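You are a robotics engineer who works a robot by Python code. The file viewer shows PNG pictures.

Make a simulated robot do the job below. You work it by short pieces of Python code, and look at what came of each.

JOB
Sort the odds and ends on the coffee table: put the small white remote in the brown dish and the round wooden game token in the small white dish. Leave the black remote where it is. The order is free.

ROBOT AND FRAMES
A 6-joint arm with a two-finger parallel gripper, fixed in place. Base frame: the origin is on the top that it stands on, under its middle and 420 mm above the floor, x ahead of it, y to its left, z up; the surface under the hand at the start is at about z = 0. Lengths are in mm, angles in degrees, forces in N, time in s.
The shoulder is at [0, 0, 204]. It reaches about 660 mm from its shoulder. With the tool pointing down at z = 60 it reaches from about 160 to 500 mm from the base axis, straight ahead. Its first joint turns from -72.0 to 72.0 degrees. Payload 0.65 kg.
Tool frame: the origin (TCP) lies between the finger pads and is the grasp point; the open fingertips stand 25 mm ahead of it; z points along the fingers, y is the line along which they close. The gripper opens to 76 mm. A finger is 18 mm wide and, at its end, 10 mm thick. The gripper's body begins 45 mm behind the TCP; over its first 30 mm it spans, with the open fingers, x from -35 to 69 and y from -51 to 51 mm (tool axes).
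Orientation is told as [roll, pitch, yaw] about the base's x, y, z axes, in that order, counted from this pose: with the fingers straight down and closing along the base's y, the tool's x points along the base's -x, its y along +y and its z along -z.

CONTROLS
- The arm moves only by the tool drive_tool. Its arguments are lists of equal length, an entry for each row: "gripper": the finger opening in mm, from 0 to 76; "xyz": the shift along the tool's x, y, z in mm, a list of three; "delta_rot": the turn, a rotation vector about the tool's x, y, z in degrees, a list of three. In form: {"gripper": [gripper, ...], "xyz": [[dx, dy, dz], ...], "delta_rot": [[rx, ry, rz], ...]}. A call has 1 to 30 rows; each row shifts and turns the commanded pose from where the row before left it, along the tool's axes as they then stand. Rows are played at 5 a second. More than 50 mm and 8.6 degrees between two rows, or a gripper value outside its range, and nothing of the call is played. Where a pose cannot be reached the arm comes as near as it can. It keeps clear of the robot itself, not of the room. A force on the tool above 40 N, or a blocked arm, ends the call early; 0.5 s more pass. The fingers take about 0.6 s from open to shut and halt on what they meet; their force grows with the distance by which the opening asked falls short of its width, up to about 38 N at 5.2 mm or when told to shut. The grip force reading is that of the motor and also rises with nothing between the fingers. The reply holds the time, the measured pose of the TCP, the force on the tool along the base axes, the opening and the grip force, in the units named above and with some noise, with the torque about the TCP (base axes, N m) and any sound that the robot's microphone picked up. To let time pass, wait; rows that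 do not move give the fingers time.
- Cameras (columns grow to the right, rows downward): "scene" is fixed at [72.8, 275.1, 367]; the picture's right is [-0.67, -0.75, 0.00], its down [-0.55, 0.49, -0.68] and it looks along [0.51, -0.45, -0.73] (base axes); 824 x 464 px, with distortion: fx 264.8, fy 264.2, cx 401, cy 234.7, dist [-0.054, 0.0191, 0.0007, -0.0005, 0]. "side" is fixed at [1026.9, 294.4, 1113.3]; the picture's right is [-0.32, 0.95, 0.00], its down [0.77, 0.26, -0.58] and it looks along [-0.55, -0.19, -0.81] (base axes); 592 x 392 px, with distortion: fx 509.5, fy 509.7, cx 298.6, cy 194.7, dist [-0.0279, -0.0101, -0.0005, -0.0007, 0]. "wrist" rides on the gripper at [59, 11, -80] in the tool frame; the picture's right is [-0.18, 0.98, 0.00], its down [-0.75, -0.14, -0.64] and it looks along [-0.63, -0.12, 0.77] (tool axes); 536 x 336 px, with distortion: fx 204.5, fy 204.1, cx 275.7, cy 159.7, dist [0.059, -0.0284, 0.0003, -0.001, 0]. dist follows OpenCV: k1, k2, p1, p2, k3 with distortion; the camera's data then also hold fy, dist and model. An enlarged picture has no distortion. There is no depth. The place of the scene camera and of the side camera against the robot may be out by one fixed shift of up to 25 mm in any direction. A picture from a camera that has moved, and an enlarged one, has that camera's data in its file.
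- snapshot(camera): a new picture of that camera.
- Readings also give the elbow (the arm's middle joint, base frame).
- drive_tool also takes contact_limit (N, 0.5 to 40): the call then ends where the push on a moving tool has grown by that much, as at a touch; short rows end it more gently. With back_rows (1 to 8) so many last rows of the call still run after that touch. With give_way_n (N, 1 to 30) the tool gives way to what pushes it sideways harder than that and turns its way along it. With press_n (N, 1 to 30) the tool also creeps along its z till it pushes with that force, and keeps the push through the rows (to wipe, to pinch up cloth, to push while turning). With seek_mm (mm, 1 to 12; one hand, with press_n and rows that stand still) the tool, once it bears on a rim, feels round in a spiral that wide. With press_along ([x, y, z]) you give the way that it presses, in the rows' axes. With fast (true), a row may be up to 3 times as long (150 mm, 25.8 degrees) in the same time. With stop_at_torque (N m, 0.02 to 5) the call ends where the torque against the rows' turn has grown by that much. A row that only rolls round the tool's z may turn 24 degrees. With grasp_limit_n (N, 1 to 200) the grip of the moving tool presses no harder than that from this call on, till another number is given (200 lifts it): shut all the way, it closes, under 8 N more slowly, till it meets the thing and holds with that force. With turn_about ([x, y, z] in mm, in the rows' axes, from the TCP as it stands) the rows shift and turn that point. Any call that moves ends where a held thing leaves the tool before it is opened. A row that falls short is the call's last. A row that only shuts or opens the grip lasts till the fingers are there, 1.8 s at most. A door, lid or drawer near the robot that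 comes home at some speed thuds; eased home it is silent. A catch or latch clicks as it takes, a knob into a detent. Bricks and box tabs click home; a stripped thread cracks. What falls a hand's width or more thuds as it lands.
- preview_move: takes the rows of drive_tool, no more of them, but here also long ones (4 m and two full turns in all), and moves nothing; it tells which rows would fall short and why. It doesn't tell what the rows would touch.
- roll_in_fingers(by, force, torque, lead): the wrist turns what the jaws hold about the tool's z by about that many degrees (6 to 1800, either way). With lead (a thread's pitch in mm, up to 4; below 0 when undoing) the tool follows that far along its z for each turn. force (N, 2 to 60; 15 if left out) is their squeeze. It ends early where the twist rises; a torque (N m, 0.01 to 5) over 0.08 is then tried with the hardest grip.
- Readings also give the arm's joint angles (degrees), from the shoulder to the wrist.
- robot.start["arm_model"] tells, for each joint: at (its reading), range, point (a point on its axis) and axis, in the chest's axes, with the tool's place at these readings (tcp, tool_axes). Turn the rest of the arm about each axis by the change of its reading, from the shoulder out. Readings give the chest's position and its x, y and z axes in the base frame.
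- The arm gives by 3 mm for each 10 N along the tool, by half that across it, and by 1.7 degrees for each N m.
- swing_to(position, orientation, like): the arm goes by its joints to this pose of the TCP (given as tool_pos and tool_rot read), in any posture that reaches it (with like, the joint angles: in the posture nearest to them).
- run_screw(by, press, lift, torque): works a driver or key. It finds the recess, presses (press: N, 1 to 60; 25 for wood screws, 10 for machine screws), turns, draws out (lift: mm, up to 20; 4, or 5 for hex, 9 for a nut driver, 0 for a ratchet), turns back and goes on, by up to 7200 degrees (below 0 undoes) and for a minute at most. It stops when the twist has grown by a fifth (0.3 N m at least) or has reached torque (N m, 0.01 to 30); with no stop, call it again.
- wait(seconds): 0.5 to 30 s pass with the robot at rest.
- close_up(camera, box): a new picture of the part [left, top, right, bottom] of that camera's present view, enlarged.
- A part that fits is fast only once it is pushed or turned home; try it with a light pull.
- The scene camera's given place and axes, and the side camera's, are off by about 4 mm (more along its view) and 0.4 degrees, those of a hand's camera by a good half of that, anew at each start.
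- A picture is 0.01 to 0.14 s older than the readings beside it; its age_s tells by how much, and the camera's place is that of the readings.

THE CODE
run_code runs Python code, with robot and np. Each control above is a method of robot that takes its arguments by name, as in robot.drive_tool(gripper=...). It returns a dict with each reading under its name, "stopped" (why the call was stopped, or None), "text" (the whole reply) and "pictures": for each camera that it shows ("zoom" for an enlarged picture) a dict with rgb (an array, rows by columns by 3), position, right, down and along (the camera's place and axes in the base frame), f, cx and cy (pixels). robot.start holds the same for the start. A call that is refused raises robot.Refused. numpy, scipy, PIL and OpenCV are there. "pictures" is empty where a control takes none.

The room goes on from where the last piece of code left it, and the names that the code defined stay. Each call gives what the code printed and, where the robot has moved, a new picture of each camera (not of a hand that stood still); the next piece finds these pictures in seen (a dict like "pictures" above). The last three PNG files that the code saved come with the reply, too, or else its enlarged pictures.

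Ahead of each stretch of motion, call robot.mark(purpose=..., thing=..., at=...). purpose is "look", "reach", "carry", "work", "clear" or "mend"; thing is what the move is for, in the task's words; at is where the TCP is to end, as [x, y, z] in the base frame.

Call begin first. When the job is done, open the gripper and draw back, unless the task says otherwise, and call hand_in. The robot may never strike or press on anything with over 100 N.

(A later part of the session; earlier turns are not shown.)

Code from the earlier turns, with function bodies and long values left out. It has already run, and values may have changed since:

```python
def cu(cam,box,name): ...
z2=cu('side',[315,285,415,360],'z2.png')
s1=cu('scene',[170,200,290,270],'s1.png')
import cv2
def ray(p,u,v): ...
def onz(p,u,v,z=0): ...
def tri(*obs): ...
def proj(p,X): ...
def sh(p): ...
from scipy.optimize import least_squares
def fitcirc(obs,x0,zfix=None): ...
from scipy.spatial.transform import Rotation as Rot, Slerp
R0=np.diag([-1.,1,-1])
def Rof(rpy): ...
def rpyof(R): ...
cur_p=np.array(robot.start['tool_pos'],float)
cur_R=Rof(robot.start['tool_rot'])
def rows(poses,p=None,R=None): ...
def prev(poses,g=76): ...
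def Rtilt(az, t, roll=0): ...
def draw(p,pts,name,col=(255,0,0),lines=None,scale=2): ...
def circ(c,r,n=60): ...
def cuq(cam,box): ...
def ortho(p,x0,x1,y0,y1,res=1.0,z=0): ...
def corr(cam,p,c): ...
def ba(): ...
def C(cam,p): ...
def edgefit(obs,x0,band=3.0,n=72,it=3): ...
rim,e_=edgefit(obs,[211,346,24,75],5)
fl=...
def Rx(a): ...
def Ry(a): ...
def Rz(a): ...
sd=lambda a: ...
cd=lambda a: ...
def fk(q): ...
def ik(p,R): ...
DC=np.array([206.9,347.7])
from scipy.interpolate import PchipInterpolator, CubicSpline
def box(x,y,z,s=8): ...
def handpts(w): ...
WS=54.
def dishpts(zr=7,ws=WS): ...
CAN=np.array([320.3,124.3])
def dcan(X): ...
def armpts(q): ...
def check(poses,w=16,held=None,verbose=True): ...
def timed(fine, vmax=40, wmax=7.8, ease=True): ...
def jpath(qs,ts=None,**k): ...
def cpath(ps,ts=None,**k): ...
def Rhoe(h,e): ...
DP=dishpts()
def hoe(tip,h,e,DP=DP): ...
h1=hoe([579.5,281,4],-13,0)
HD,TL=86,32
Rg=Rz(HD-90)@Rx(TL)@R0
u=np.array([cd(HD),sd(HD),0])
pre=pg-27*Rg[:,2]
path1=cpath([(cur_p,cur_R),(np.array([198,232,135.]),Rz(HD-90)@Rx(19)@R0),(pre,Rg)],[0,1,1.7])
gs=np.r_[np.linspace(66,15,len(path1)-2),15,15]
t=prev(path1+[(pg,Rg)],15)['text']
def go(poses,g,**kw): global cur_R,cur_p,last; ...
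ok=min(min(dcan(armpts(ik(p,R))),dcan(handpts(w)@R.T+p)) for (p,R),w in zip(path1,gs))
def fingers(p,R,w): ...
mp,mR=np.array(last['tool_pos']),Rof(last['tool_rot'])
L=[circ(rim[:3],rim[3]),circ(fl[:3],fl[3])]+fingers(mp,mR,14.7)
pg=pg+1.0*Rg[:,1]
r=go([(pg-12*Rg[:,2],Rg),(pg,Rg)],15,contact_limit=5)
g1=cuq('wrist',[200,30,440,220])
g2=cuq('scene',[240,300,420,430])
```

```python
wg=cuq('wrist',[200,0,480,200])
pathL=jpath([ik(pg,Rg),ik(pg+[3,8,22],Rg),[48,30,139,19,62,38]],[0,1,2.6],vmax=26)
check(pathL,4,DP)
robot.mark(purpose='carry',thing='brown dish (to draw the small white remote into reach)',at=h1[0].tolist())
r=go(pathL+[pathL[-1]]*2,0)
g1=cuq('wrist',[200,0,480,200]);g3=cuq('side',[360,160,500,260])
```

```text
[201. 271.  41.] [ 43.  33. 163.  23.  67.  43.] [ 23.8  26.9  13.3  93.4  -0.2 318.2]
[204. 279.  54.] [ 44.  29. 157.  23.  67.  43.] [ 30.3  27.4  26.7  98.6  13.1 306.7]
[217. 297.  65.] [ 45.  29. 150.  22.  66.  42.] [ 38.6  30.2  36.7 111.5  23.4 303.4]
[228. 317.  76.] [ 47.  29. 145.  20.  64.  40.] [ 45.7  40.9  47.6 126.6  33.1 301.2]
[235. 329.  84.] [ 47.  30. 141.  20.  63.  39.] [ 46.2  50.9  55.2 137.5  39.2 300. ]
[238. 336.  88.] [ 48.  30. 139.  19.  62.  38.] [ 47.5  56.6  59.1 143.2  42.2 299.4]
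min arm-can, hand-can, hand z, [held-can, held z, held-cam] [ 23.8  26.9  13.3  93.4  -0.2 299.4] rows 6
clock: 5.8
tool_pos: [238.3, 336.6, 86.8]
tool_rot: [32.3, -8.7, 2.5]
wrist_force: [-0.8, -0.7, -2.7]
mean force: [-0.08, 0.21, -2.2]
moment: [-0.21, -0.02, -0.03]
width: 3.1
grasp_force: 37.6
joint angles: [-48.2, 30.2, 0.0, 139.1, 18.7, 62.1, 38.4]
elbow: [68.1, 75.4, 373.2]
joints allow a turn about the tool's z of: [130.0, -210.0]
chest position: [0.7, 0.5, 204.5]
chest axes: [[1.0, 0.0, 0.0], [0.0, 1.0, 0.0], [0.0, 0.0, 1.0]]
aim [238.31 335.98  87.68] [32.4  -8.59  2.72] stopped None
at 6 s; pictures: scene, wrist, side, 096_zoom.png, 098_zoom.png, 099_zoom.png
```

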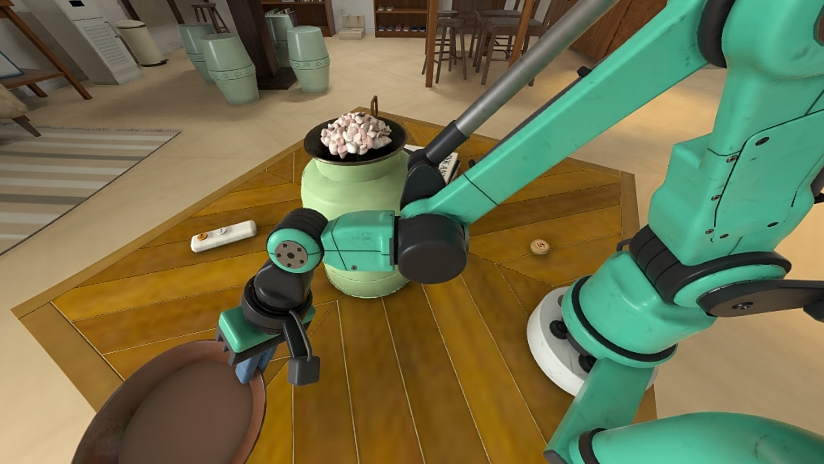

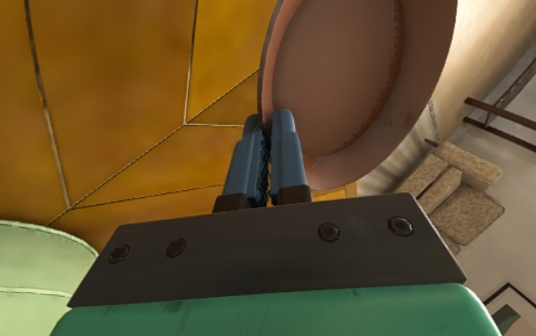

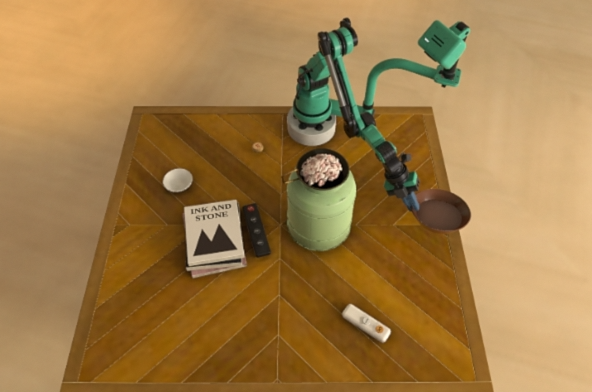

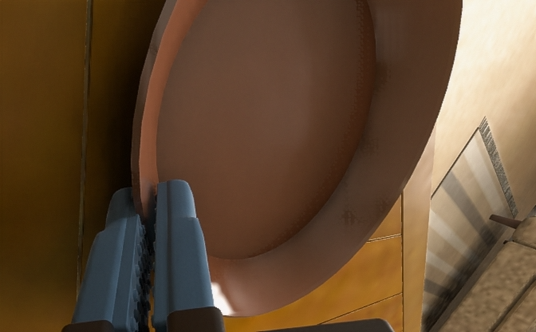

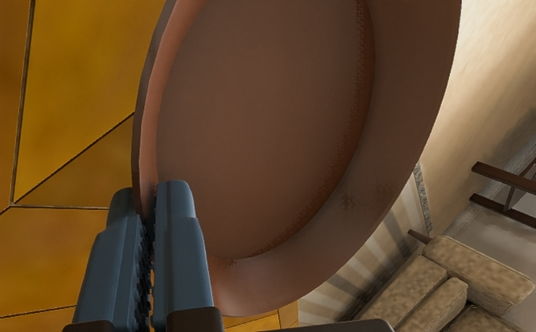

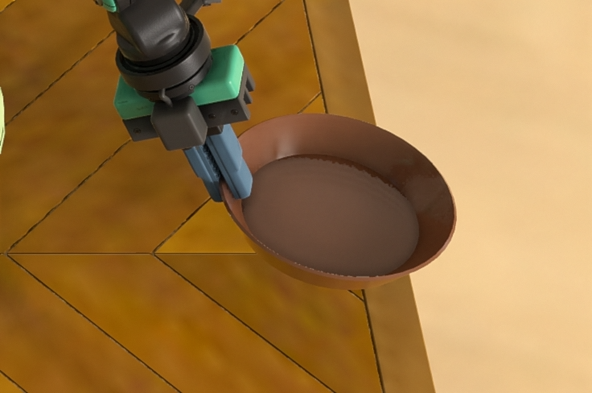

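```python
g4=cuq('scene',[50,310,310,464])
def dishframe(x):
    M=Rot.from_rotvec([x[3],x[4],0],degrees=True).as_matrix()
    a=np.array([0,sd(WS),cd(WS)]);n=np.array([0,cd(WS),-sd(WS)]);B=np.c_[a,np.cross(n,a),n]@M
    return np.array(x[:3]),B
def fitdish(obs,p,R,x0):
    def res(x):
        c,B=dishframe(x);c=R@c+p;n=R@B[:,2];r=[]
        for cam,pts,(rad,h) in obs:
            for uv in pts:
                o,d=ray(cam,*uv);cc=c+h*n;X=o+d*((cc-o)@n)/(d@n);e=(X-cc)/np.linalg.norm(X-cc);tg=np.cross(n,e)
                m=np.cross(tg,d);m/=np.linalg.norm(m)
                r.append((np.linalg.norm(X-cc)-rad)*abs(e@m))
        return r
    s=least_squares(res,x0,loss='soft_l1');print(s.x,np.round(s.fun,1));return s.x
def dishrings(x,rings=((75.4,0),(67,-12),(58,-25),(30,-25))):
    c,B=dishframe(x);t=np.linspace(0,360,90,endpoint=False)
    return [c+B[:,2]*h+r*(np.outer(cd(t),B[:,0])+np.outer(sd(t),B[:,1])) for r,h in rings]
RIM,FLO=(75.4,0),(56.7,-21)
wr=[(133,130),(141,60),(163,0),(461,10),(447,85),(415,172),(375,236),(325,286),(280,309),(240,317)]
wf=[(157,130),(172,55),(375,70),(366,5),(355,155),(310,225),(270,252),(240,260)]
XD=fitdish([(C('wrist',g1),wr,RIM),(C('wrist',g1),wf,FLO),(C('side',g3),[(310,113),(380,128),(430,161),(456,215),(440,253),(270,121)],RIM),(C('side',g3),[(300,155),(360,167),(400,195),(419,235),(243,200)],FLO)],cur_p,cur_R,[0,60,50,0,0])
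L=[q@cur_R.T+cur_p for q in dishrings(XD,(RIM,FLO))]+fingers(cur_p,cur_R,3.1)
draw(C('wrist',g1),None,'g1.png',lines=L);draw(C('side',g3),None,'g2.png',lines=L);draw(C('scene',g4),None,'g3.png',lines=L,scale=1)
DP=np.vstack(dishrings(XD));print('far rim',DP[0],'near rim',DP[45],'max y',DP[np.argmax(DP[:,1])],dishframe(XD)[1])
```

```text
[ 6.63 60.77 45.88 -3.92 -4.7 ] [ 0.2  0.5 -0.4  0.  -0.4 -0.1 -0.1 -0.1 -0.8 -0.1  0.3  0.4  0.  -0.4
 -0.   0.7  0.5  1.1  0.6  0.7  0.4 -0.3 -0.  -1.5  0.8 -0.1 -0.6  0.7
 -1.5]
far rim [  6.84 125.19  85.05] near rim [ 6.42 -3.66  6.7 ] max y [  1.59 125.23  84.65] [[ 0.    1.    0.07]
 [ 0.85 -0.04  0.52]
 [ 0.52  0.06 -0.85]]
at 6 s; pictures: g1.png, g2.png, g3.png
```

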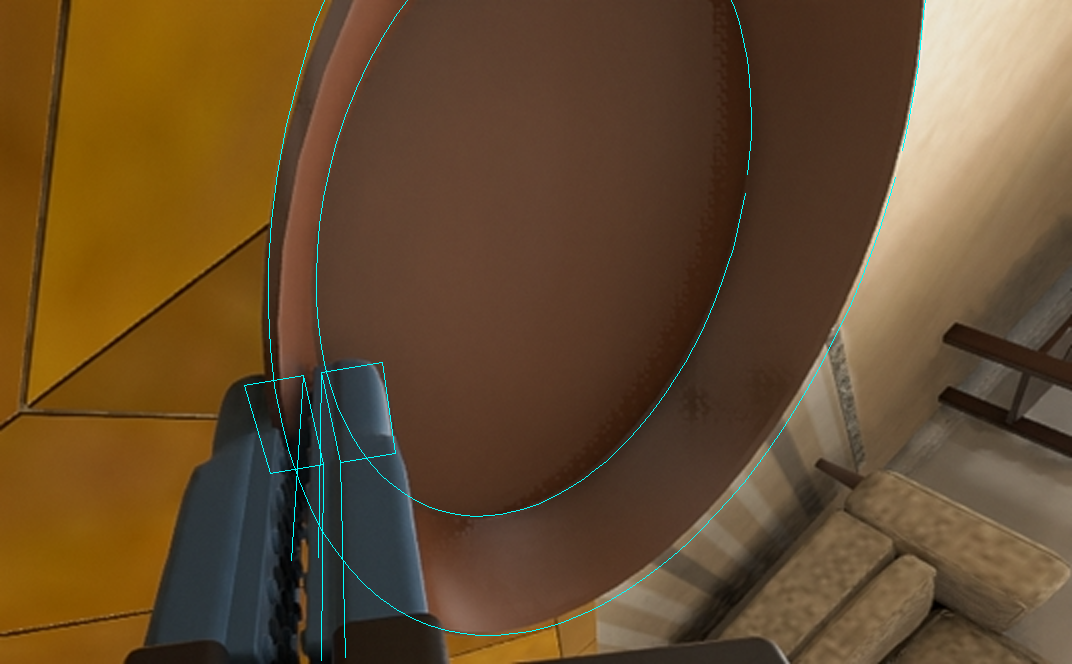

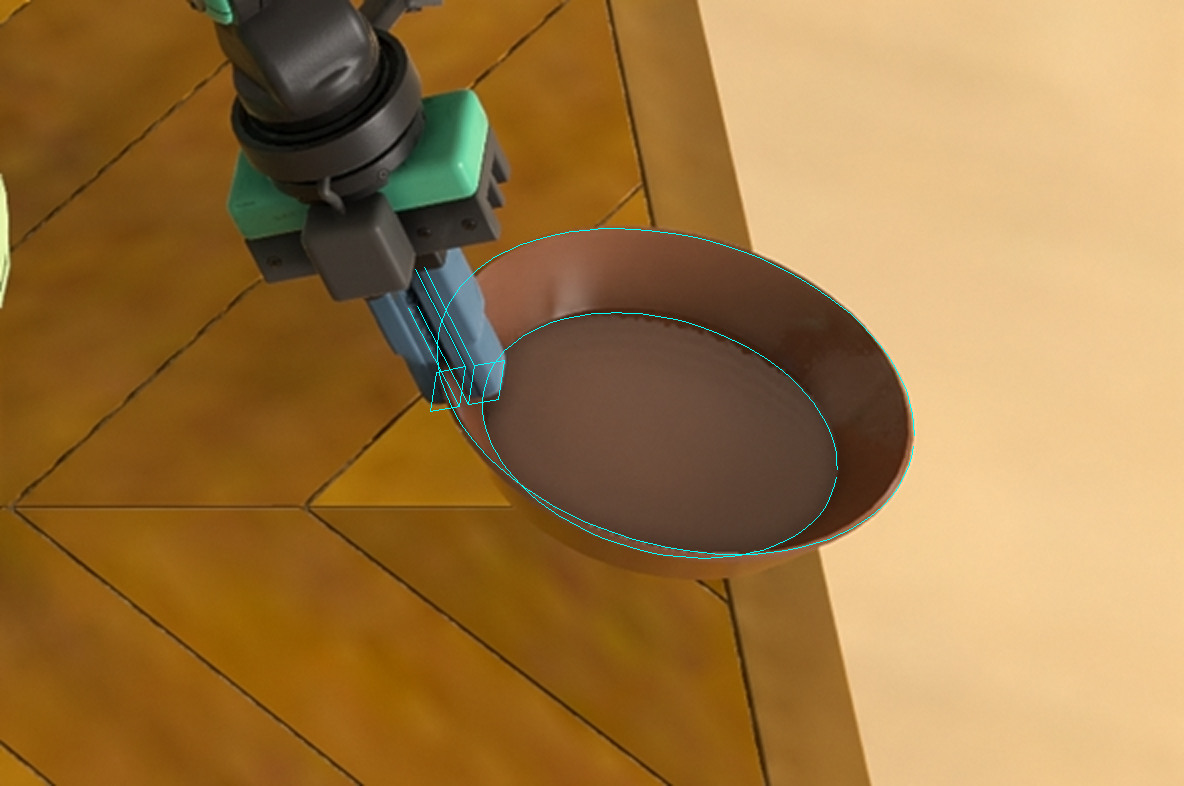

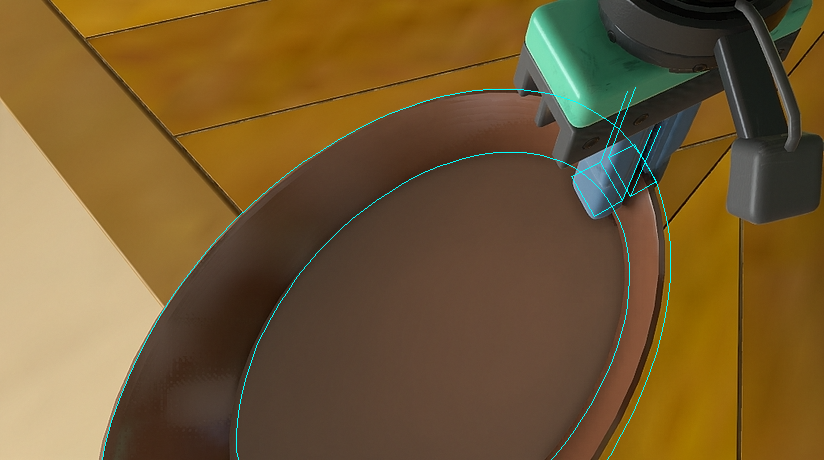

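```python
def sdf_rem(X,s):
    x,y,psi,L,W,H,rr=s
    Y=(X-[x,y,H/2])@Rz(psi);q=np.abs(Y)-(np.array([L,W,H])/2-rr)
    return np.linalg.norm(np.maximum(q,0),axis=-1)+np.minimum(q.max(-1),0)-rr
def silh(p,th=0.55):
    im=p['rgb'].astype(float);m=((im[...,2]/(im[...,0]+1)>th)&(im.sum(2)>150)).astype(np.uint8)
    cs,_=cv2.findContours(m,cv2.RETR_EXTERNAL,cv2.CHAIN_APPROX_NONE);return cs
def fitrem(cams,s0,free=7,th=0.5):
    rays=[]
    for p in cams:
        c0=tuple(proj(p,[s0[0],s0[1],12])[0]);cs=[c for c in silh(p,th) if cv2.contourArea(c)>1500]
        c=max(cs,key=lambda c:cv2.pointPolygonTest(c,c0,True))[:,0]
        for uv in c[::max(1,len(c)//60)]:
            o,d=ray(p,*uv);t=(np.linspace(-2,24,80)-o[2])/d[2];rays.append(o+t[:,None]*d)
    rays=np.array(rays);s0=np.array(s0,float)
    s=least_squares(lambda x:sdf_rem(rays,np.r_[x,s0[free:]]).min(1),s0[:free],loss='cauchy',f_scale=.5)
    print('remote',s.x,np.median(np.abs(s.fun)));return np.r_[s.x,s0[free:]]
REM=fitrem([C('side',z2),C('scene',s1)],[549,308,72,115,36,19,6])
def dense(x):
    c,B=dishframe(x);t=np.linspace(-75,75,101)
    return np.vstack([c+B[:,2]*h+r*(np.outer(cd(t),B[:,0])+np.outer(sd(t),B[:,1])) for r,h in ((75.4,0),(73,1.5),(70,-2.6),(67,-6.8),(63,-12.3))])
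DD=dense(XD)
def hoeq(az,h,e,roll,zlow,j2=83.6,DD_=None):
    D=DD if DD_ is None else DD_
    R=Rhoe(h,e)@Rz(roll);zw=zlow-((D+[0,0,166])@R.T)[:,2].min()
    r=200*sd(j2)+100+np.sqrt(200**2-(204+200*cd(j2)-zw)**2)
    return np.array([r*cd(az),r*sd(az),zw])+166*R[:,2],R
for az in (45,45.5):
  for h in (-14,-17,-20,-23):
    for e in (-7,-4,-1):
      o=[]
      for roll in (-10,-5,0,5,10):
        p,R=hoeq(az,h,e,roll,3);D=DD@R.T+p;low=D[np.argmin(D[:,2])]
        o.append((round(float(sdf_rem(D,REM).min()),1),int((low[:2]-REM[:2])@[cd(REM[2]),sd(REM[2])])))
      print(az,h,e,round(dcan(armpts(ik(p,R))),1),o)
```

```text
remote [548.82 308.43  72.92 115.35  36.28  20.1    8.47] 0.11374427352915539
45 -14 -7 7.7 [(-0.7, -53), (1.6, -49), (4.0, -46), (6.3, -42), (8.4, -39)]
45 -14 -4 7.7 [(0.5, -43), (2.8, -40), (5.1, -36), (7.4, -33), (9.5, -30)]
45 -14 -1 10.6 [(0.4, -36), (2.7, -32), (5.0, -29), (7.1, -26), (9.1, -23)]
45 -17 -7 7.7 [(0.8, -66), (3.4, -63), (6.1, -59), (8.6, -56), (11.0, -53)]
45 -17 -4 7.7 [(2.0, -57), (4.7, -53), (7.3, -50), (9.8, -47), (12.2, -44)]
45 -17 -1 10.6 [(2.0, -49), (4.5, -46), (7.1, -42), (9.5, -39), (11.8, -36)]
45 -20 -7 7.7 [(1.9, -80), (4.8, -77), (7.7, -73), (10.6, -70), (13.2, -67)]
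45 -20 -4 7.7 [(3.2, -70), (6.1, -67), (9.0, -64), (11.8, -60), (14.4, -57)]
45 -20 -1 10.6 [(3.1, -62), (6.0, -59), (8.8, -56), (11.5, -52), (14.1, -49)]
45 -23 -7 7.7 [(2.6, -94), (5.8, -90), (9.0, -87), (12.1, -84), (15.0, -81)]
45 -23 -4 7.7 [(3.9, -84), (7.1, -80), (10.2, -77), (13.3, -74), (16.1, -71)]
45 -23 -1 10.6 [(3.8, -75), (6.9, -72), (10.0, -69), (13.0, -66), (15.7, -63)]
45.5 -14 -7 10.4 [(-3.1, -51), (-0.8, -47), (1.5, -44), (3.7, -41), (5.7, -38)]
45.5 -14 -4 10.5 [(-2.0, -42), (0.2, -38), (2.5, -35), (4.6, -31), (6.6, -28)]
45.5 -14 -1 13.3 [(-2.2, -34), (-0.0, -31), (2.1, -27), (4.2, -24), (6.1, -21)]
45.5 -17 -7 10.4 [(-1.6, -64), (0.9, -61), (3.5, -58), (5.9, -54), (8.3, -52)]
45.5 -17 -4 10.5 [(-0.6, -55), (2.0, -51), (4.5, -48), (6.9, -45), (9.2, -42)]
45.5 -17 -1 13.3 [(-0.8, -47), (1.7, -44), (4.2, -40), (6.5, -37), (8.7, -34)]
45.5 -20 -7 10.4 [(-0.6, -78), (2.2, -75), (5.1, -71), (7.8, -68), (10.4, -65)]
45.5 -20 -4 10.5 [(0.5, -68), (3.3, -65), (6.1, -62), (8.8, -59), (11.4, -56)]
45.5 -20 -1 13.3 [(0.2, -60), (3.0, -57), (5.8, -54), (8.4, -51), (10.9, -48)]
45.5 -23 -7 10.4 [(0.0, -92), (3.1, -88), (6.2, -85), (9.2, -82), (12.0, -79)]
45.5 -23 -4 10.5 [(1.1, -82), (4.2, -78), (7.3, -75), (10.2, -72), (13.0, -69)]
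45.5 -23 -1 13.3 [(0.8, -73), (3.9, -70), (6.9, -67), (9.8, -64), (12.5, -61)]
at 6 s; pictures: none, as the robot has not moved
```

```python
def wpar(p,R):
    w=p-166*R[:,2];return np.r_[np.degrees(np.arctan2(w[1],w[0])),np.hypot(*w[:2]),w[2],rpyof(R)]
def wpose(v):
    R=Rof(v[3:]);return np.array([v[1]*cd(v[0]),v[1]*sd(v[0]),v[2]])+166*R[:,2],R
def wpath(V,ts=None,**k):
    V=np.array(V,float);ts=np.arange(len(V)) if ts is None else np.array(ts,float)
    return timed([wpose(v) for v in PchipInterpolator(ts,V)(np.linspace(ts[0],ts[-1],900))],**k)
h1=hoeq(45.2,-14,-1,10,3);h0=(h1[0]+[2,2,34],h1[1])
print(wpar(cur_p,cur_R),wpar(*h0))
K1=[50.5,398,306,-5,-3,27];K2=[48.5,452,296,-50,-3,55]
path2=wpath([wpar(cur_p,cur_R),K1,K2,wpar(*h0)],vmax=30,wmax=7)
check(path2,4,DP);print(prev(path2,0)['text'])
```

```text
[ 48.   331.21 226.26  32.4   -8.59   2.72] [ 45.2  473.38 157.9  -91.02 -10.    76.18]
[237. 336.  92.] [ 48.  29. 136.  18.  64.  38.] [ 50.8  59.7  63.3 143.1  45.7 296.7]
[236. 334. 100.] [ 49.  28. 132.  16.  68.  37.] [ 57.4  65.   71.5 141.9  48.7 288.2]
[236. 330. 112.] [ 49.  27. 125.  13.  73.  36.] [ 60.4  66.9  83.5 137.7  50.5 276.6]
[239. 323. 122.] [ 50.  28. 119.   9.  78.  34.] [ 64.8  70.3  94.4 130.5  49.7 267.6]
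[244. 316. 131.] [ 50.  29. 115.   5.  83.  31.] [ 71.2  71.3 103.9 120.6  46.9 262.1]
[253. 308. 137.] [ 50.  30. 112.   0.  86.  28.] [ 76.1  66.7 111.1 108.7  42.4 261.4]
[265. 300. 141.] [ 50.  33. 109.  -5.  89.  24.] [ 78.2  59.2 114.3  95.   36.1 265.9]
[280. 292. 143.] [ 50.  35. 108. -10.  91.  20.] [ 77.9  52.7 115.4  78.   29.3 274.5]
[297. 285. 146.] [ 50.  38. 107. -16.  92.  16.] [ 76.9  49.7 118.1  60.6  25.1 284.4]
[316. 279. 151.] [ 50.  40. 105. -22.  92.  12.] [ 75.5  50.5 122.6  43.8  23.6 295.5]
[335. 275. 157.] [ 50.  43. 104. -28.  91.   8.] [ 73.4  47.7 128.8  28.9  22.5 307.3]
[356. 272. 164.] [ 49.  45. 103. -34.  90.   5.] [ 71.4  49.5 136.6  17.9  23.3 319.7]
[376. 270. 173.] [ 49.  48. 101. -40.  88.   2.] [ 69.2  45.9 146.    9.   27.1 332.5]
[396. 270. 183.] [ 49.  50. 100. -46.  85.  -1.] [ 66.9  42.7 156.9   6.3  33.6 344.7]
[415. 271. 194.] [ 48.  52. 100. -52.  82.  -3.] [ 64.1  42.3 168.5  13.5  42.3 356.5]
[433. 274. 199.] [ 48.  54. 101. -58.  78.  -3.] [ 58.3  41.7 175.8  31.2  48.1 371. ]
[450. 278. 200.] [ 47.  57. 103. -64.  74.  -3.] [ 52.2  40.1 177.2  53.7  50.2 386.8]
[465. 283. 195.] [ 47.  60. 106. -70.  70.  -1.] [ 48.3  43.3 166.1  77.   49.6 403. ]
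[478. 288. 187.] [ 46.  65. 110. -77.  66.   1.] [ 33.   47.5 151.1  98.3  46.7 418.7]
[488. 293. 175.] [ 46.  70. 113. -84.  62.   5.] [ 23.7  47.8 133.3 116.   42.3 433.3]
[493. 295. 166.] [ 45.  75. 116. -89.  60.   9.] [ 21.5  48.4 120.1 125.5  38.8 442.2]
[495. 296. 161.] [ 45.  77. 117. -91.  59.  11.] [ 20.3  49.  112.5 129.4  37.  446.4]
min arm-can, hand-can, hand z, [held-can, held z, held-cam] [ 20.3  40.1  63.3   6.3  22.5 261.4] rows 22
every row is in reach
at 6 s; pictures: scene, wrist, side
```

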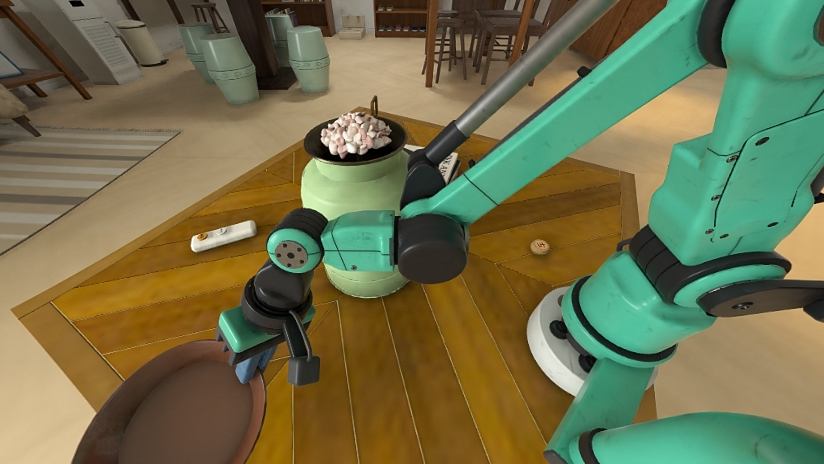

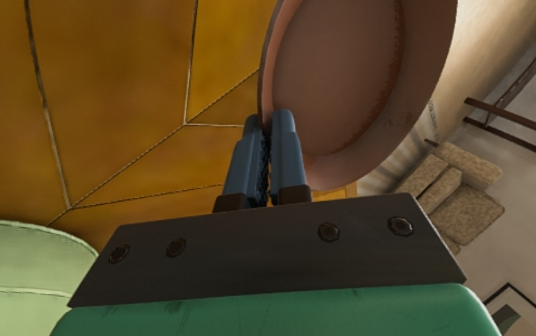

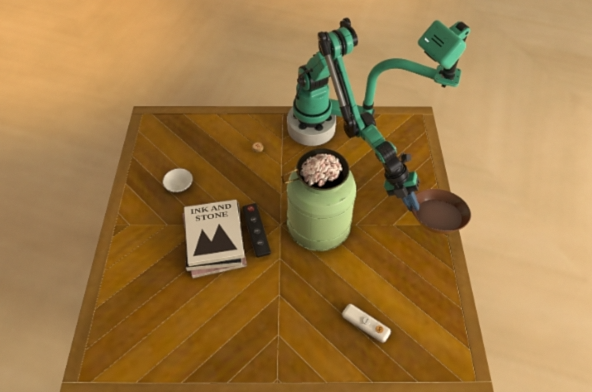

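```python
K1=[53,420,316,0,-3,38];K2=[52.5,464,308,-45,-3,70]
path2=wpath([wpar(cur_p,cur_R),K1,K2,wpar(*h0)],vmax=30,wmax=7)
check(path2,4,DP,False);t=prev(path2,0)['text'];print(t)
mc=min(dcan(DP@R.T+p) for p,R in path2);mz=min((DP@R.T+p)[:,2].min() for p,R in path2);mr=min(sdf_rem(DP@R.T+p,REM).min() for p,R in path2)
print(mc,mz,mr)
if t.startswith('every') and mc>35 and mz>25 and mr>15 and len(path2)<=29:
    go(path2+[path2[-1]],0)
    k1=cuq('wrist',[200,0,480,200]);k2=cuq('side',[300,260,440,370]);k3=cuq('scene',[130,130,320,280])
```

```text
min arm-can, hand-can, hand z, [held-can, held z, held-cam] [ 20.3  49.   64.2  59.7  32.1 249.5] rows 24
every row is in reach
59.73613323981737 32.119017820782574 20.048620311068944
clock: 10.9
tool_pos: [494.3, 295.4, 159.4]
tool_rot: [-91.0, -10.3, 76.1]
wrist_force: [-0.6, 0.8, -3.0]
moment: [0.0, 0.13, 0.03]
width: 3.1
grasp_force: 37.7
joint angles: [-45.2, 77.5, 0.0, 116.9, -91.0, 59.3, 10.8]
elbow: [136.2, 140.9, 247.2]
joints allow a turn about the tool's z of: [160.0, -180.0]
chest position: [0.7, 0.5, 204.5]
chest axes: [[1.0, 0.0, 0.0], [0.0, 1.0, 0.0], [0.0, 0.0, 1.0]]
aim [494.61 295.74 160.79] [-91.02 -10.    76.18] stopped None
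at 11 s; pictures: scene, wrist, side, 106_zoom.png, 107_zoom.png, 108_zoom.png
```

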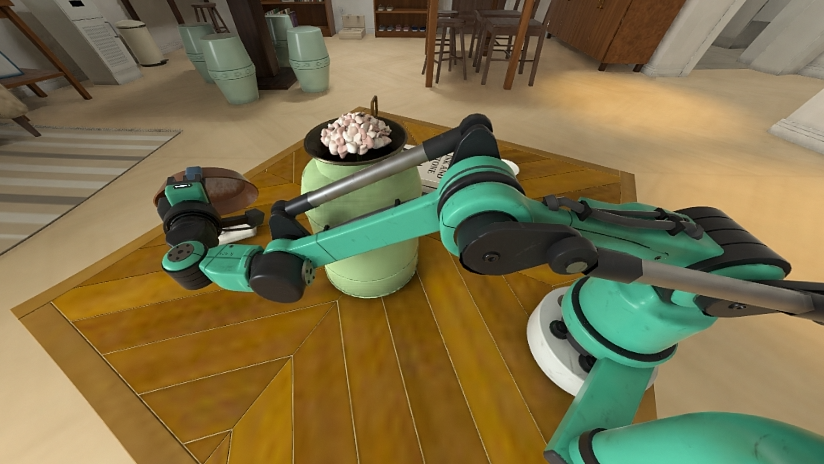

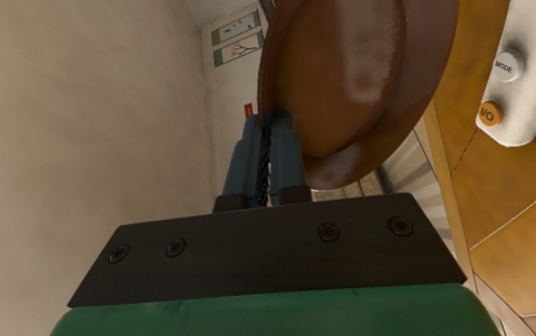

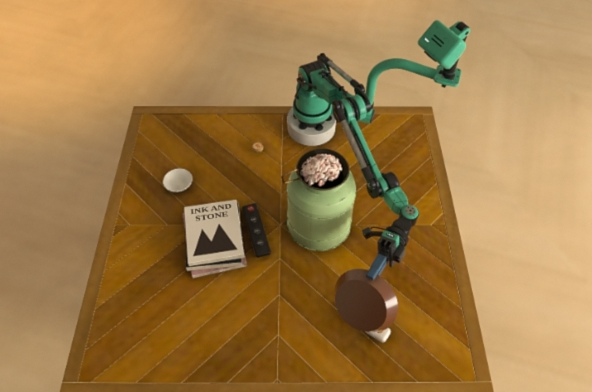

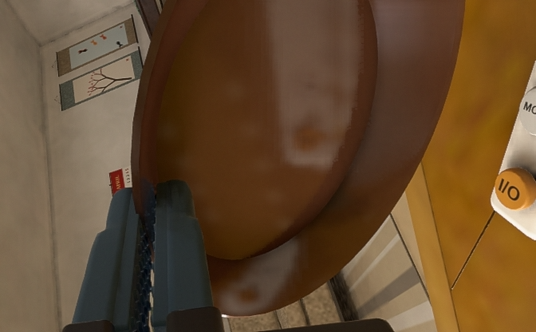

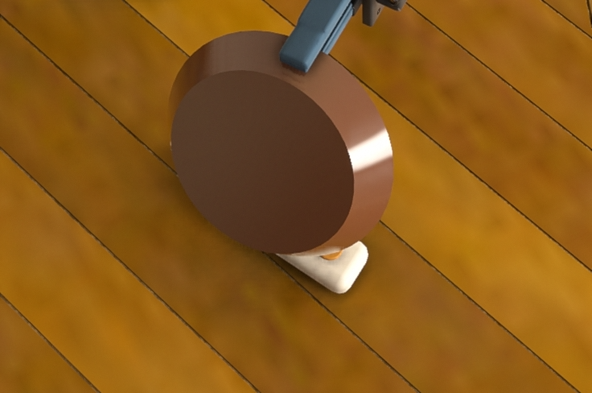

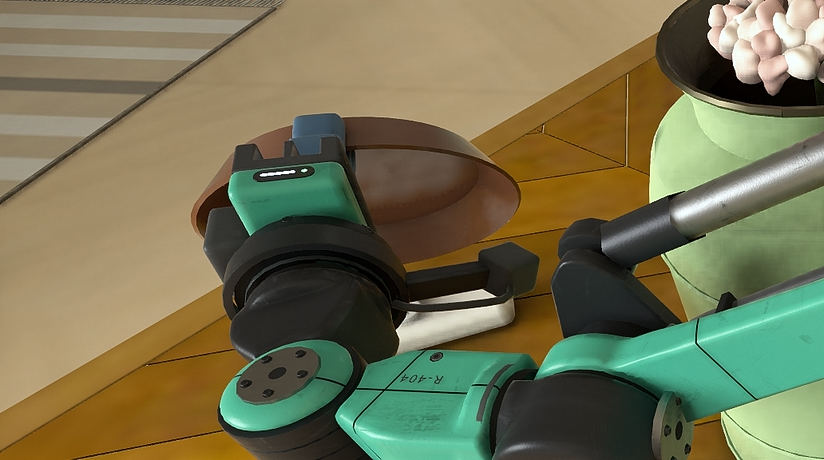

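```python
k4=cuq('wrist',[380,0,536,190]);k5=cuq('side',[300,90,430,240])
def remlines(s):
    x,y,psi,L,W,H,rr=s;o=[]
    for z,r_ in ((H/2,rr),(H,0.1)):
        pts=[]
        for (sx,sy),a0 in (((1,1),0),((-1,1),90),((-1,-1),180),((1,-1),270)):
            pts+=[(sx*(L/2-rr)+r_*cd(a),sy*(W/2-rr)+r_*sd(a),z) for a in np.linspace(a0,a0+90,6)]
        o.append(np.array(pts+pts[:1])@Rz(psi).T+[x,y,0])
    for d in (0,34): o.append(circ((x+d*cd(psi),y+d*sd(psi),23.5),8.5))
    return o
mp,mR=np.array(last['tool_pos']),Rof(last['tool_rot'])
L=[q@mR.T+mp for q in dishrings(XD,(RIM,(58,-25)))]+fingers(mp,mR,3.1)+remlines(REM)
draw(C('wrist',k4),None,'g1.png',lines=L);draw(C('side',k2),None,'g2.png',lines=L)
q=ik(mp,mR);E=np.array([200*sd(q[1]),0,204+200*cd(q[1])]);Q=E+200*np.array([sd(q[2]),0,cd(q[2])])
draw(C('side',k5),None,'g3.png',lines=[np.array([E+[0,y,45],Q+[0,y,45]])@Rz(q[0]).T for y in (-48,-36)]+[circ((*CAN,z),83) for z in (120,175)])
```

```text
at 11 s; pictures: g1.png, g2.png, g3.png
```

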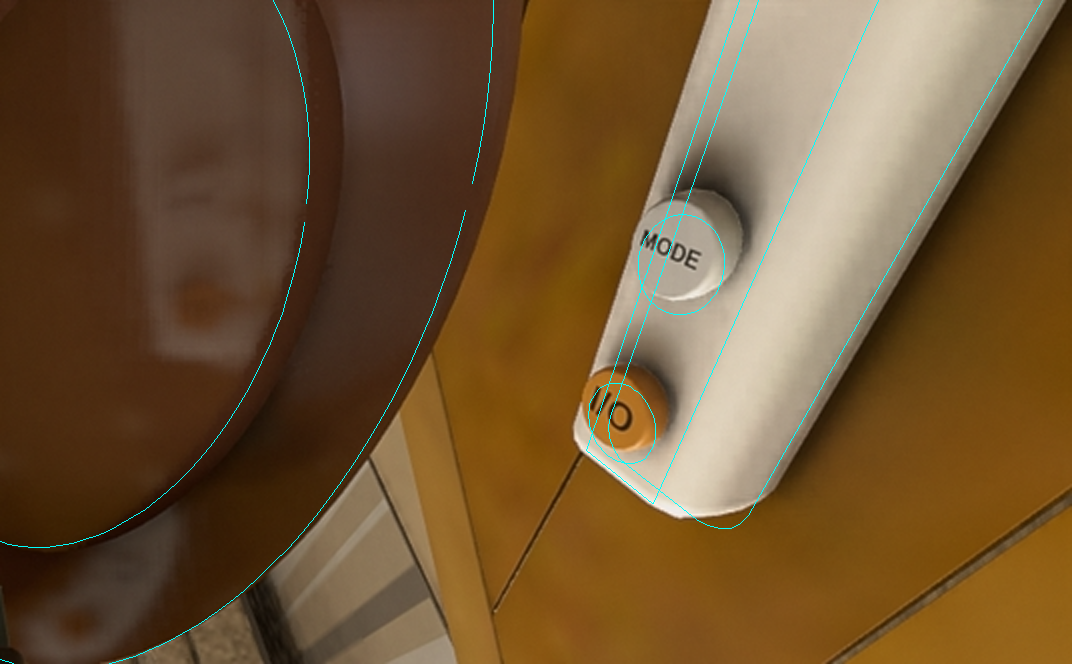

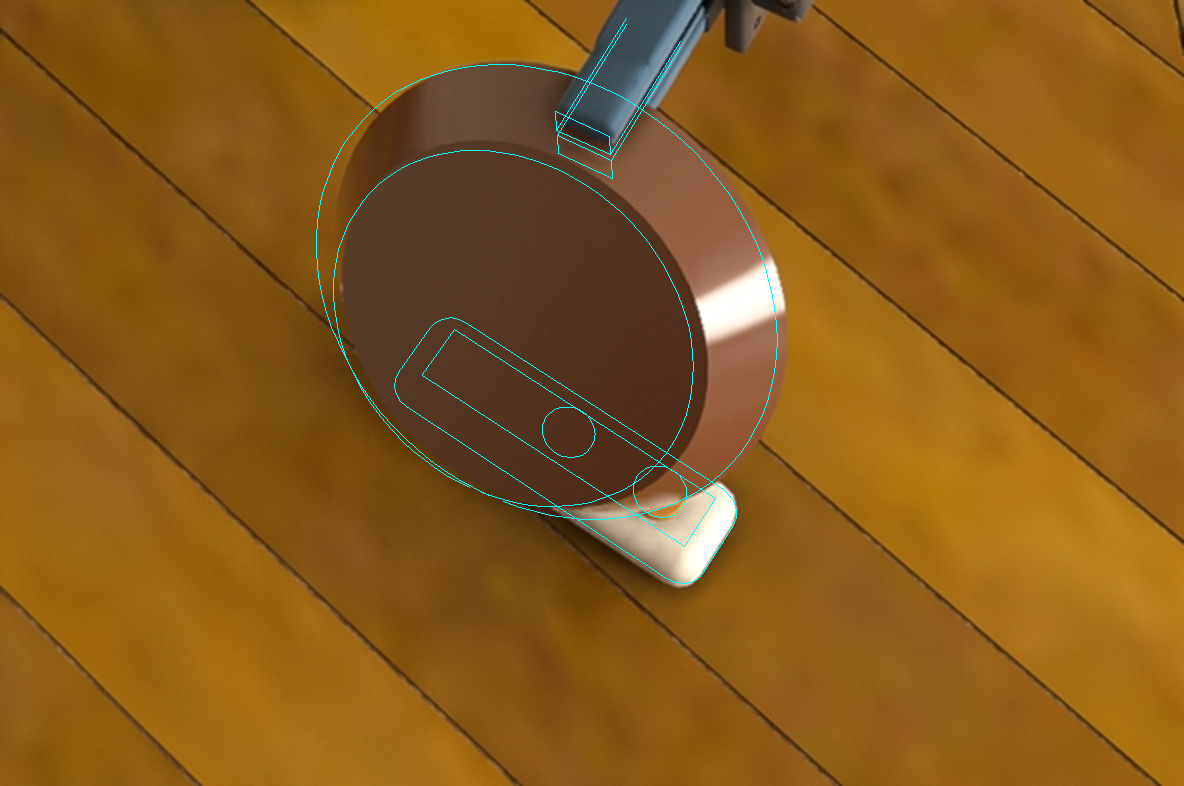

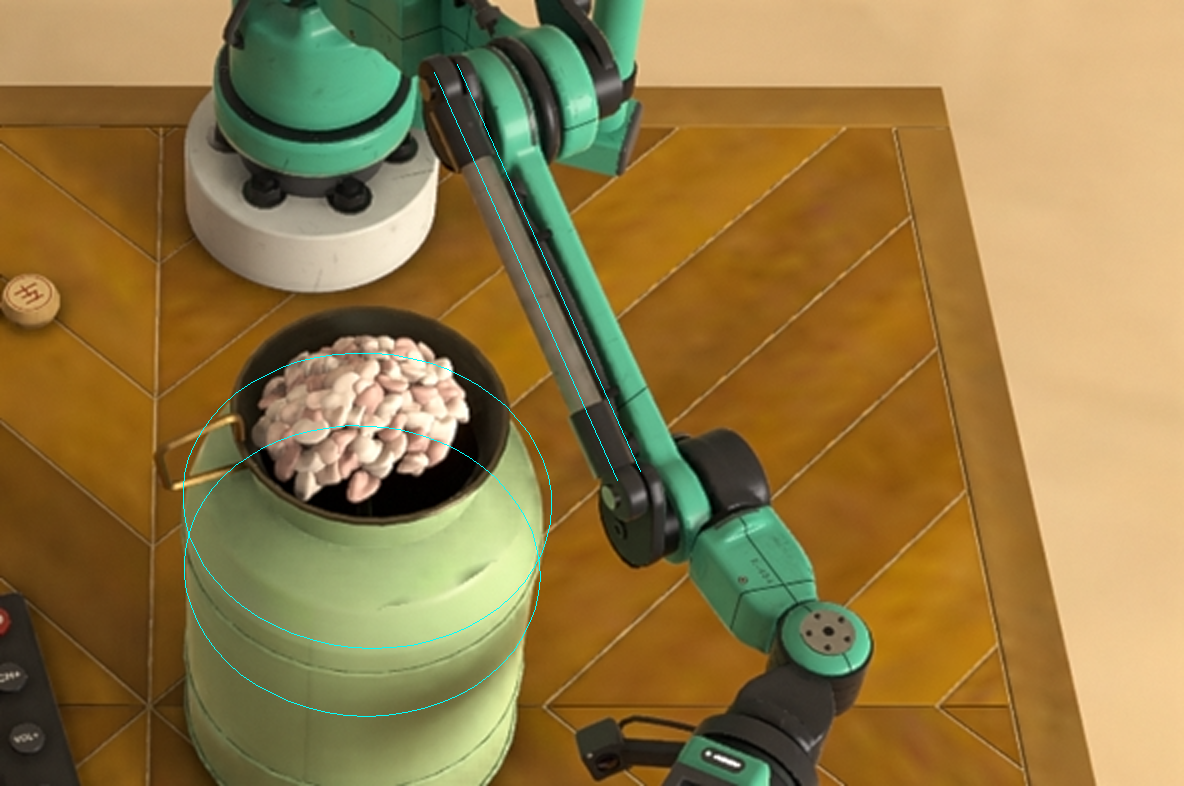

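```python
def rotcam(p,M):
    q=dict(p)
    for a in ('right','down','along'): q[a]=M@np.array(p[a])
    return q
print(k4['position'],k1['position'],cur_p+cur_R@[59,11,-80],cur_R.T@k4['along'],cur_R.T@k4['right'])
print('IO',tri((C('side',z2),371,230),(C('scene',s1),229,238),(C('wrist',k4),305,204)))
print('MODE',tri((C('side',z2),305,186),(C('scene',s1),360,203),(C('wrist',k4),335,125)))
bo=[(171,140),(243,70),(300,88),(340,130),(353,185),(335,232),(290,253),(230,238),(190,195),(190,88)]
ri=[(169,110),(185,62),(250,31),(345,68),(380,110),(393,160),(380,215)]
sc=[(521,197),(505,226),(470,245),(420,261),(191,225),(440,152),(380,146)]
XD2=fitdish([(C('wrist',k1),wr,RIM),(C('wrist',k1),wf,FLO),(C('side',k2),ri,RIM),(C('side',k2),bo,(59,-25)),(C('scene',k3),sc,RIM)],cur_p,cur_R,XD)
XD3=fitdish([(C('side',k2),ri,RIM),(C('side',k2),bo,(59,-25)),(C('scene',k3),sc,RIM)],cur_p,cur_R,XD)
for x in (XD,XD2,XD3):
    D=dense(x);print(D[50],dishframe(x)[1][:,2]);D=D@h1[1].T+h1[0];print('  low',D[np.argmin(D[:,2])],'gap',sdf_rem(D,REM).min())
```

```text
[404.4 259.8 135.5] [404.4 259.8 135.5] [403.76 260.47 138.32] [-0.63 -0.12  0.77] [-0.19  0.98 -0.  ]
IO (array([559.8, 340.1,  23.7]), [0.9, 1.6, 2.3])
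MODE (array([549.3, 307.8,  23.7]), [0.9, 1.2, 2.1])
[ 3.82 62.43 41.78 -0.98 -5.82] [-0.2  1.3  1.4 -0.8 -0.8  0.2  0.6  0.2 -1.8 -2.9 -0.4  1.5  0.1  0.1
  0.3  0.7 -0.6 -1.5 -0.8 -0.2 -1.  -0.2  1.1 -0.1 -1.2  1.   0.4  1.4
  1.9  0.7  0.7  0.9  1.4 -0.1  1.4 -1.5  0.1  0.4  1.6  1.  -1.2 -0.2]
[ 3.61 63.14 41.4  -1.39 -5.58] [-0.6  0.2 -0.8 -0.6  0.6 -0.6 -1.6  1.4  0.5  1.   1.2  0.   0.2  0.7
  1.5  0.   1.9 -1.3  0.   0.2  1.1  0.8 -0.4  0.8]
[  6.84 125.19  85.05] [ 0.07  0.52 -0.85]
  low [578.2 275.7   3. ] gap 7.944937787613828
[  3.89 127.61  79.68] [ 0.02  0.5  -0.86]
  low [572.76 278.49   0.66] gap 4.488010421693337
[  3.7  128.17  79.58] [ 0.02  0.51 -0.86]
  low [572.81 278.76   0.2 ] gap 3.8068220618443434
at 11 s; pictures: none, as the robot has not moved
```

```python
XH=(XD2+XD3)/2;DD=dense(XH);DPh=np.vstack(dishrings(XH))
for h in (-14,-16,-18):
    for e in (-6,-4,-2):
      o=[]
      for roll in (10,15,20,25):
        p,R=hoeq(45.3,h,e,roll,3.5);D=DD@R.T+p;low=D[np.argmin(D[:,2])]
        o.append((round(float(sdf_rem(D,REM).min()),1),int((low[:2]-REM[:2])@[cd(REM[2]),sd(REM[2])])))
      print(h,e,round(dcan(armpts(ik(p,R))),1),o)
def sim(poses,s0,mu=0.6,c=40):
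    s=np.array(s0,float);out=[]
    for (pa,Ra),(pb,Rb) in zip(poses,poses[1:]):
        A=DD@Ra.T+pa;B=DD@Rb.T+pb;n=int(np.linalg.norm(B-A,axis=1).max()/0.25)+1;dv=(B-A)/n
        for i in range(n):
            D=A+dv*(i+1);d=sdf_rem(D,s);lat=(D[:,:2]-s[:2])@[cd(s[2]),sd(s[2])];idx=[]
            for lo in range(-70,70,14):
                m=np.where((lat>=lo)&(lat<lo+14)&(d<0.3))[0]
                if len(m): idx.append(m[np.argmin(d[m])])
            if not idx: continue
            v=np.zeros(3);W=np.array([1,1,1/c**2]);cs=[]
            for j in idx:
                g=-np.array([sdf_rem(D[j]+e_,s)-d[j] for e_ in np.eye(3)[:2]*.01])/.01;k=np.linalg.norm(g)
                if k<.1: continue
                nn=g/k;tt=np.array([-nn[1],nn[0]]);r_=D[j,:2]-s[:2]
                cs.append([np.r_[nn,r_[0]*nn[1]-r_[1]*nn[0]],np.r_[tt,r_[0]*tt[1]-r_[1]*tt[0]],-d[j]/k,dv[j,:2]@tt,0,0])
            for _ in range(15):
                for q in cs:
                    l=max(0,q[4]+(q[2]-q[0]@v)/(q[0]@(W*q[0])));v+=W*q[0]*(l-q[4]);q[4]=l
                    l=np.clip(q[5]+(q[3]-q[1]@v)/(q[1]@(W*q[1])),-mu*q[4],mu*q[4]);v+=W*q[1]*(l-q[5]);q[5]=l
            s[:2]+=v[:2];s[2]+=np.degrees(v[2])
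        out.append(s[:3].copy())
    return np.array(out)
def hoet(tip,h,e,roll):
    R=Rhoe(h,e)@Rz(roll);D=DD@R.T;return np.array(tip,float)-D[np.argmin(D[:,2])],R
h1=hoeq(45.3,-15,-3,18,3.5)
D=DD@h1[1].T+h1[0];print('tip',D[np.argmin(D[:,2])])
path3=cpath([h1,hoet([475,322,3.5],-13,5,10),hoet([372,352,3.5],-11,13,4)],vmax=15);check(path3,4,DPh,False);print(ik(*path3[-1]))
for mu in (.2,.5,1): print(mu,sim([h1]+path3,REM,mu)[[1,4,7,10,-1]].round().tolist())
```

```text
-14 -6 9.4 [(6.7, -33), (8.1, -30), (5.2, -28), (0.8, -25)]
-14 -4 9.4 [(6.8, -26), (6.9, -23), (2.8, -20), (-1.8, -18)]
-14 -2 10.9 [(6.3, -21), (4.3, -18), (0.2, -15), (-3.8, -13)]
-16 -6 9.4 [(8.6, -42), (10.1, -39), (8.1, -37), (4.1, -34)]
-16 -4 9.4 [(8.7, -35), (9.2, -32), (5.6, -29), (1.4, -26)]
-16 -2 10.9 [(8.1, -30), (6.6, -27), (2.8, -24), (-1.6, -21)]
-18 -6 9.4 [(10.2, -51), (12.0, -48), (10.7, -46), (7.4, -43)]
-18 -4 9.4 [(10.3, -44), (11.3, -41), (8.3, -38), (4.6, -35)]
-18 -2 10.9 [(9.7, -39), (8.7, -36), (5.4, -33), (1.5, -30)]
tip [571.74 275.38   3.5 ]
min arm-can, hand-can, hand z, [held-can, held z, held-cam] [ 13.6  43.6  67.9  74.6   3.5 317. ] rows 15
[ 67.11  57.98 129.26 -76.72  78.42   1.29]
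0.2 [[543.0, 312.0, 69.0], [497.0, 329.0, 71.0], [449.0, 342.0, 73.0], [400.0, 352.0, 76.0], [351.0, 360.0, 78.0]]
0.5 [[543.0, 313.0, 69.0], [497.0, 329.0, 71.0], [449.0, 342.0, 73.0], [400.0, 352.0, 76.0], [351.0, 360.0, 78.0]]
1 [[543.0, 313.0, 69.0], [497.0, 329.0, 71.0], [449.0, 342.0, 73.0], [400.0, 352.0, 76.0], [351.0, 360.0, 78.0]]
at 11 s; pictures: none, as the robot has not moved
```

```python
h1=hoeq(45.4,-15.5,-4,13,4.0)
pathD=wpath([wpar(cur_p,cur_R),wpar(*h1)],vmax=12)
check(pathD,4,DPh);print([round(float(sdf_rem(DD@R.T+p,REM).min()),1) for p,R in pathD]);t=prev(pathD,0)['text'];print(t)
if t.startswith('every'):
    robot.mark(purpose='reach',thing='small white remote (with the rim of the brown dish)',at=h1[0].tolist())
    go(pathD,0,contact_limit=3)
    k4=cuq('wrist',[380,0,536,190]);k2=cuq('side',[300,260,440,370]);k3=cuq('scene',[130,150,320,300])
```

```text
[494. 295. 158.] [ 45.  78. 118. -91.  59.  11.] [ 20.1  48.2 109.2 126.5  31.9 445.4]
[492. 293. 152.] [ 45.  79. 119. -92.  60.  12.] [ 17.5  46.6 102.4 124.7  26.8 447. ]
[490. 291. 143.] [ 45.  80. 121. -93.  60.  13.] [ 16.1  44.3  91.7 121.9  19.2 449.6]
[488. 289. 134.] [ 45.  82. 123. -94.  61.  14.] [ 12.4  41.9  80.7 119.   11.6 452.2]
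[486. 287. 129.] [ 45.  83. 124. -94.  61.  15.] [ 10.8  40.5  73.4 117.    6.5 454.1]
[486. 286. 126.] [ 45.  84. 124. -95.  61.  15.] [ 10.2  39.7  69.7 116.1   4.  455. ]
min arm-can, hand-can, hand z, [held-can, held z, held-cam] [ 10.2  39.7  69.7 116.1   4.  445.4] rows 6
[21.4, 17.9, 12.9, 9.5, 9.1, 8.9]
every row is in reach
clock: 13.0
tool_pos: [485.5, 286.1, 125.4]
tool_rot: [-93.9, -12.7, 75.2]
wrist_force: [0.5, 0.2, -1.8]
moment: [0.02, 0.14, -0.02]
width: 3.1
grasp_force: 37.7
joint angles: [-45.5, 83.5, 0.0, 124.3, -94.3, 61.2, 14.8]
elbow: [139.0, 139.1, 228.5]
joints allow a turn about the tool's z of: [150.0, -180.0]
chest position: [0.7, 0.5, 204.5]
chest axes: [[1.0, 0.0, 0.0], [0.0, 1.0, 0.0], [0.0, 0.0, 1.0]]
aim [485.6  286.35 125.68] [-94.1  -12.97  75.42] stopped None
at 13 s; pictures: scene, wrist, side, 114_zoom.png, 115_zoom.png, 116_zoom.png
```

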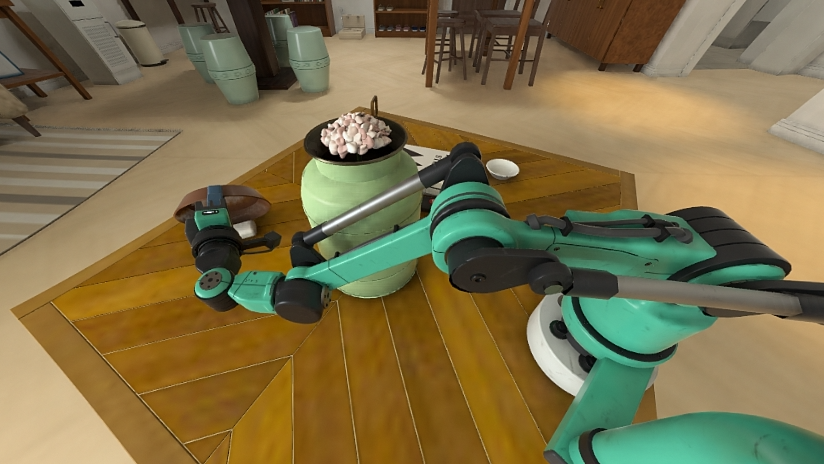

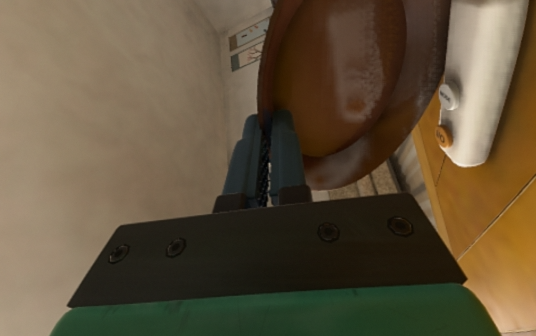

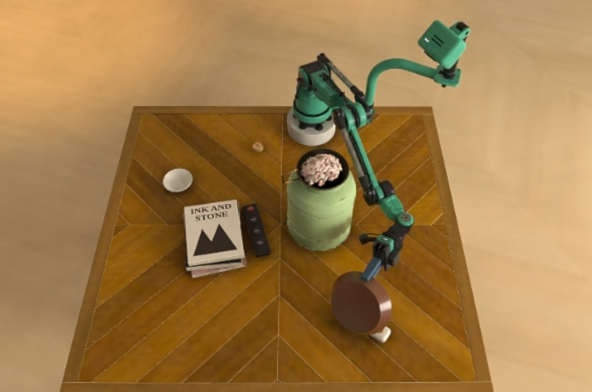

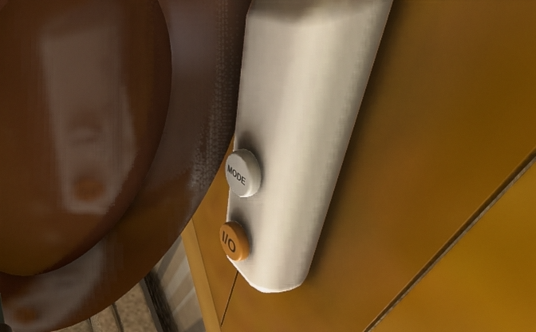

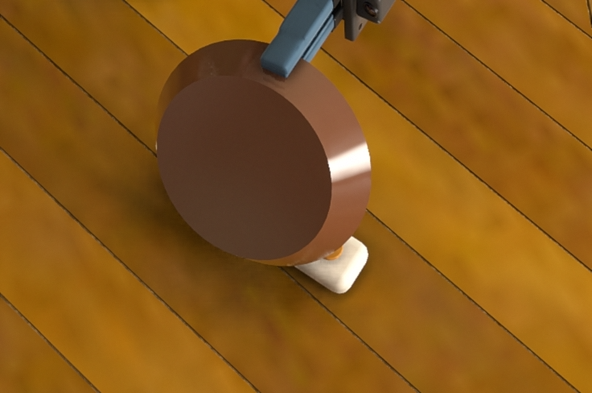

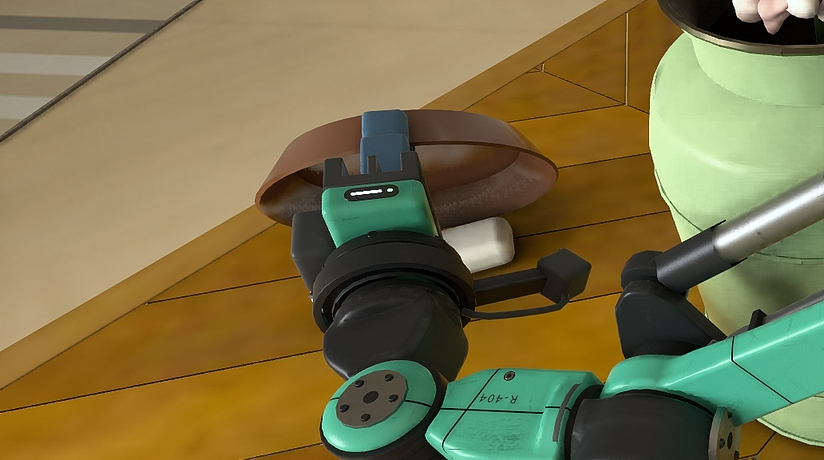

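```python
h2=hoet([478,322,4],-16,3,9);h3=hoet([362,372,4],-16,15,5)
def tpath(A,B,n=300):
    return [hoet(v[:3],*v[3:]) for v in np.linspace(A,B,n)]
D=DD@h1[1].T+h1[0];tip1=D[np.argmin(D[:,2])]
pa=cpath([h1,h2],vmax=13);pb=cpath([h2,h3],vmax=15)
check(pa+pb,4,DPh,False);print(ik(*h3));t=prev(pa+pb,0)['text'];print(t)
S=sim([h1]+pa+pb,REM,.6);print(S[len(pa)-1],S[-1])
if t.startswith('every'):
    robot.mark(purpose='work',thing='small white remote (draw it into reach with the brown dish)',at=h3[0].tolist())
    go(pa,0)
    k4=cuq('wrist',[380,0,536,190]);k2=cuq('side',[320,220,460,330])
```

```text
min arm-can, hand-can, hand z, [held-can, held z, held-cam] [ 13.1  40.5  70.9  83.4   3.2 314.1] rows 19
[ 68.82  65.56 118.54 -74.94  85.     3.66]
every row is in reach
[462.71 351.35  71.93] [346.33 395.82  72.69]
clock: 15.5
tool_pos: [406.6, 338.0, 134.0]
tool_rot: [-87.2, -9.0, 73.7]
wrist_force: [-0.5, -0.4, -1.7]
moment: [0.0, 0.13, -0.01]
width: 3.1
grasp_force: 38.1
joint angles: [-57.2, 74.2, 0.0, 125.4, -87.1, 73.1, 8.2]
elbow: [106.0, 162.5, 258.4]
joints allow a turn about the tool's z of: [160.0, -180.0]
chest position: [0.7, 0.5, 204.5]
chest axes: [[1.0, 0.0, 0.0], [0.0, 1.0, 0.0], [0.0, 0.0, 1.0]]
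aim [407.02 337.71 135.81] [-86.96  -8.99  73.53] stopped None
at 16 s; pictures: scene, wrist, side, 120_zoom.png, 121_zoom.png
```

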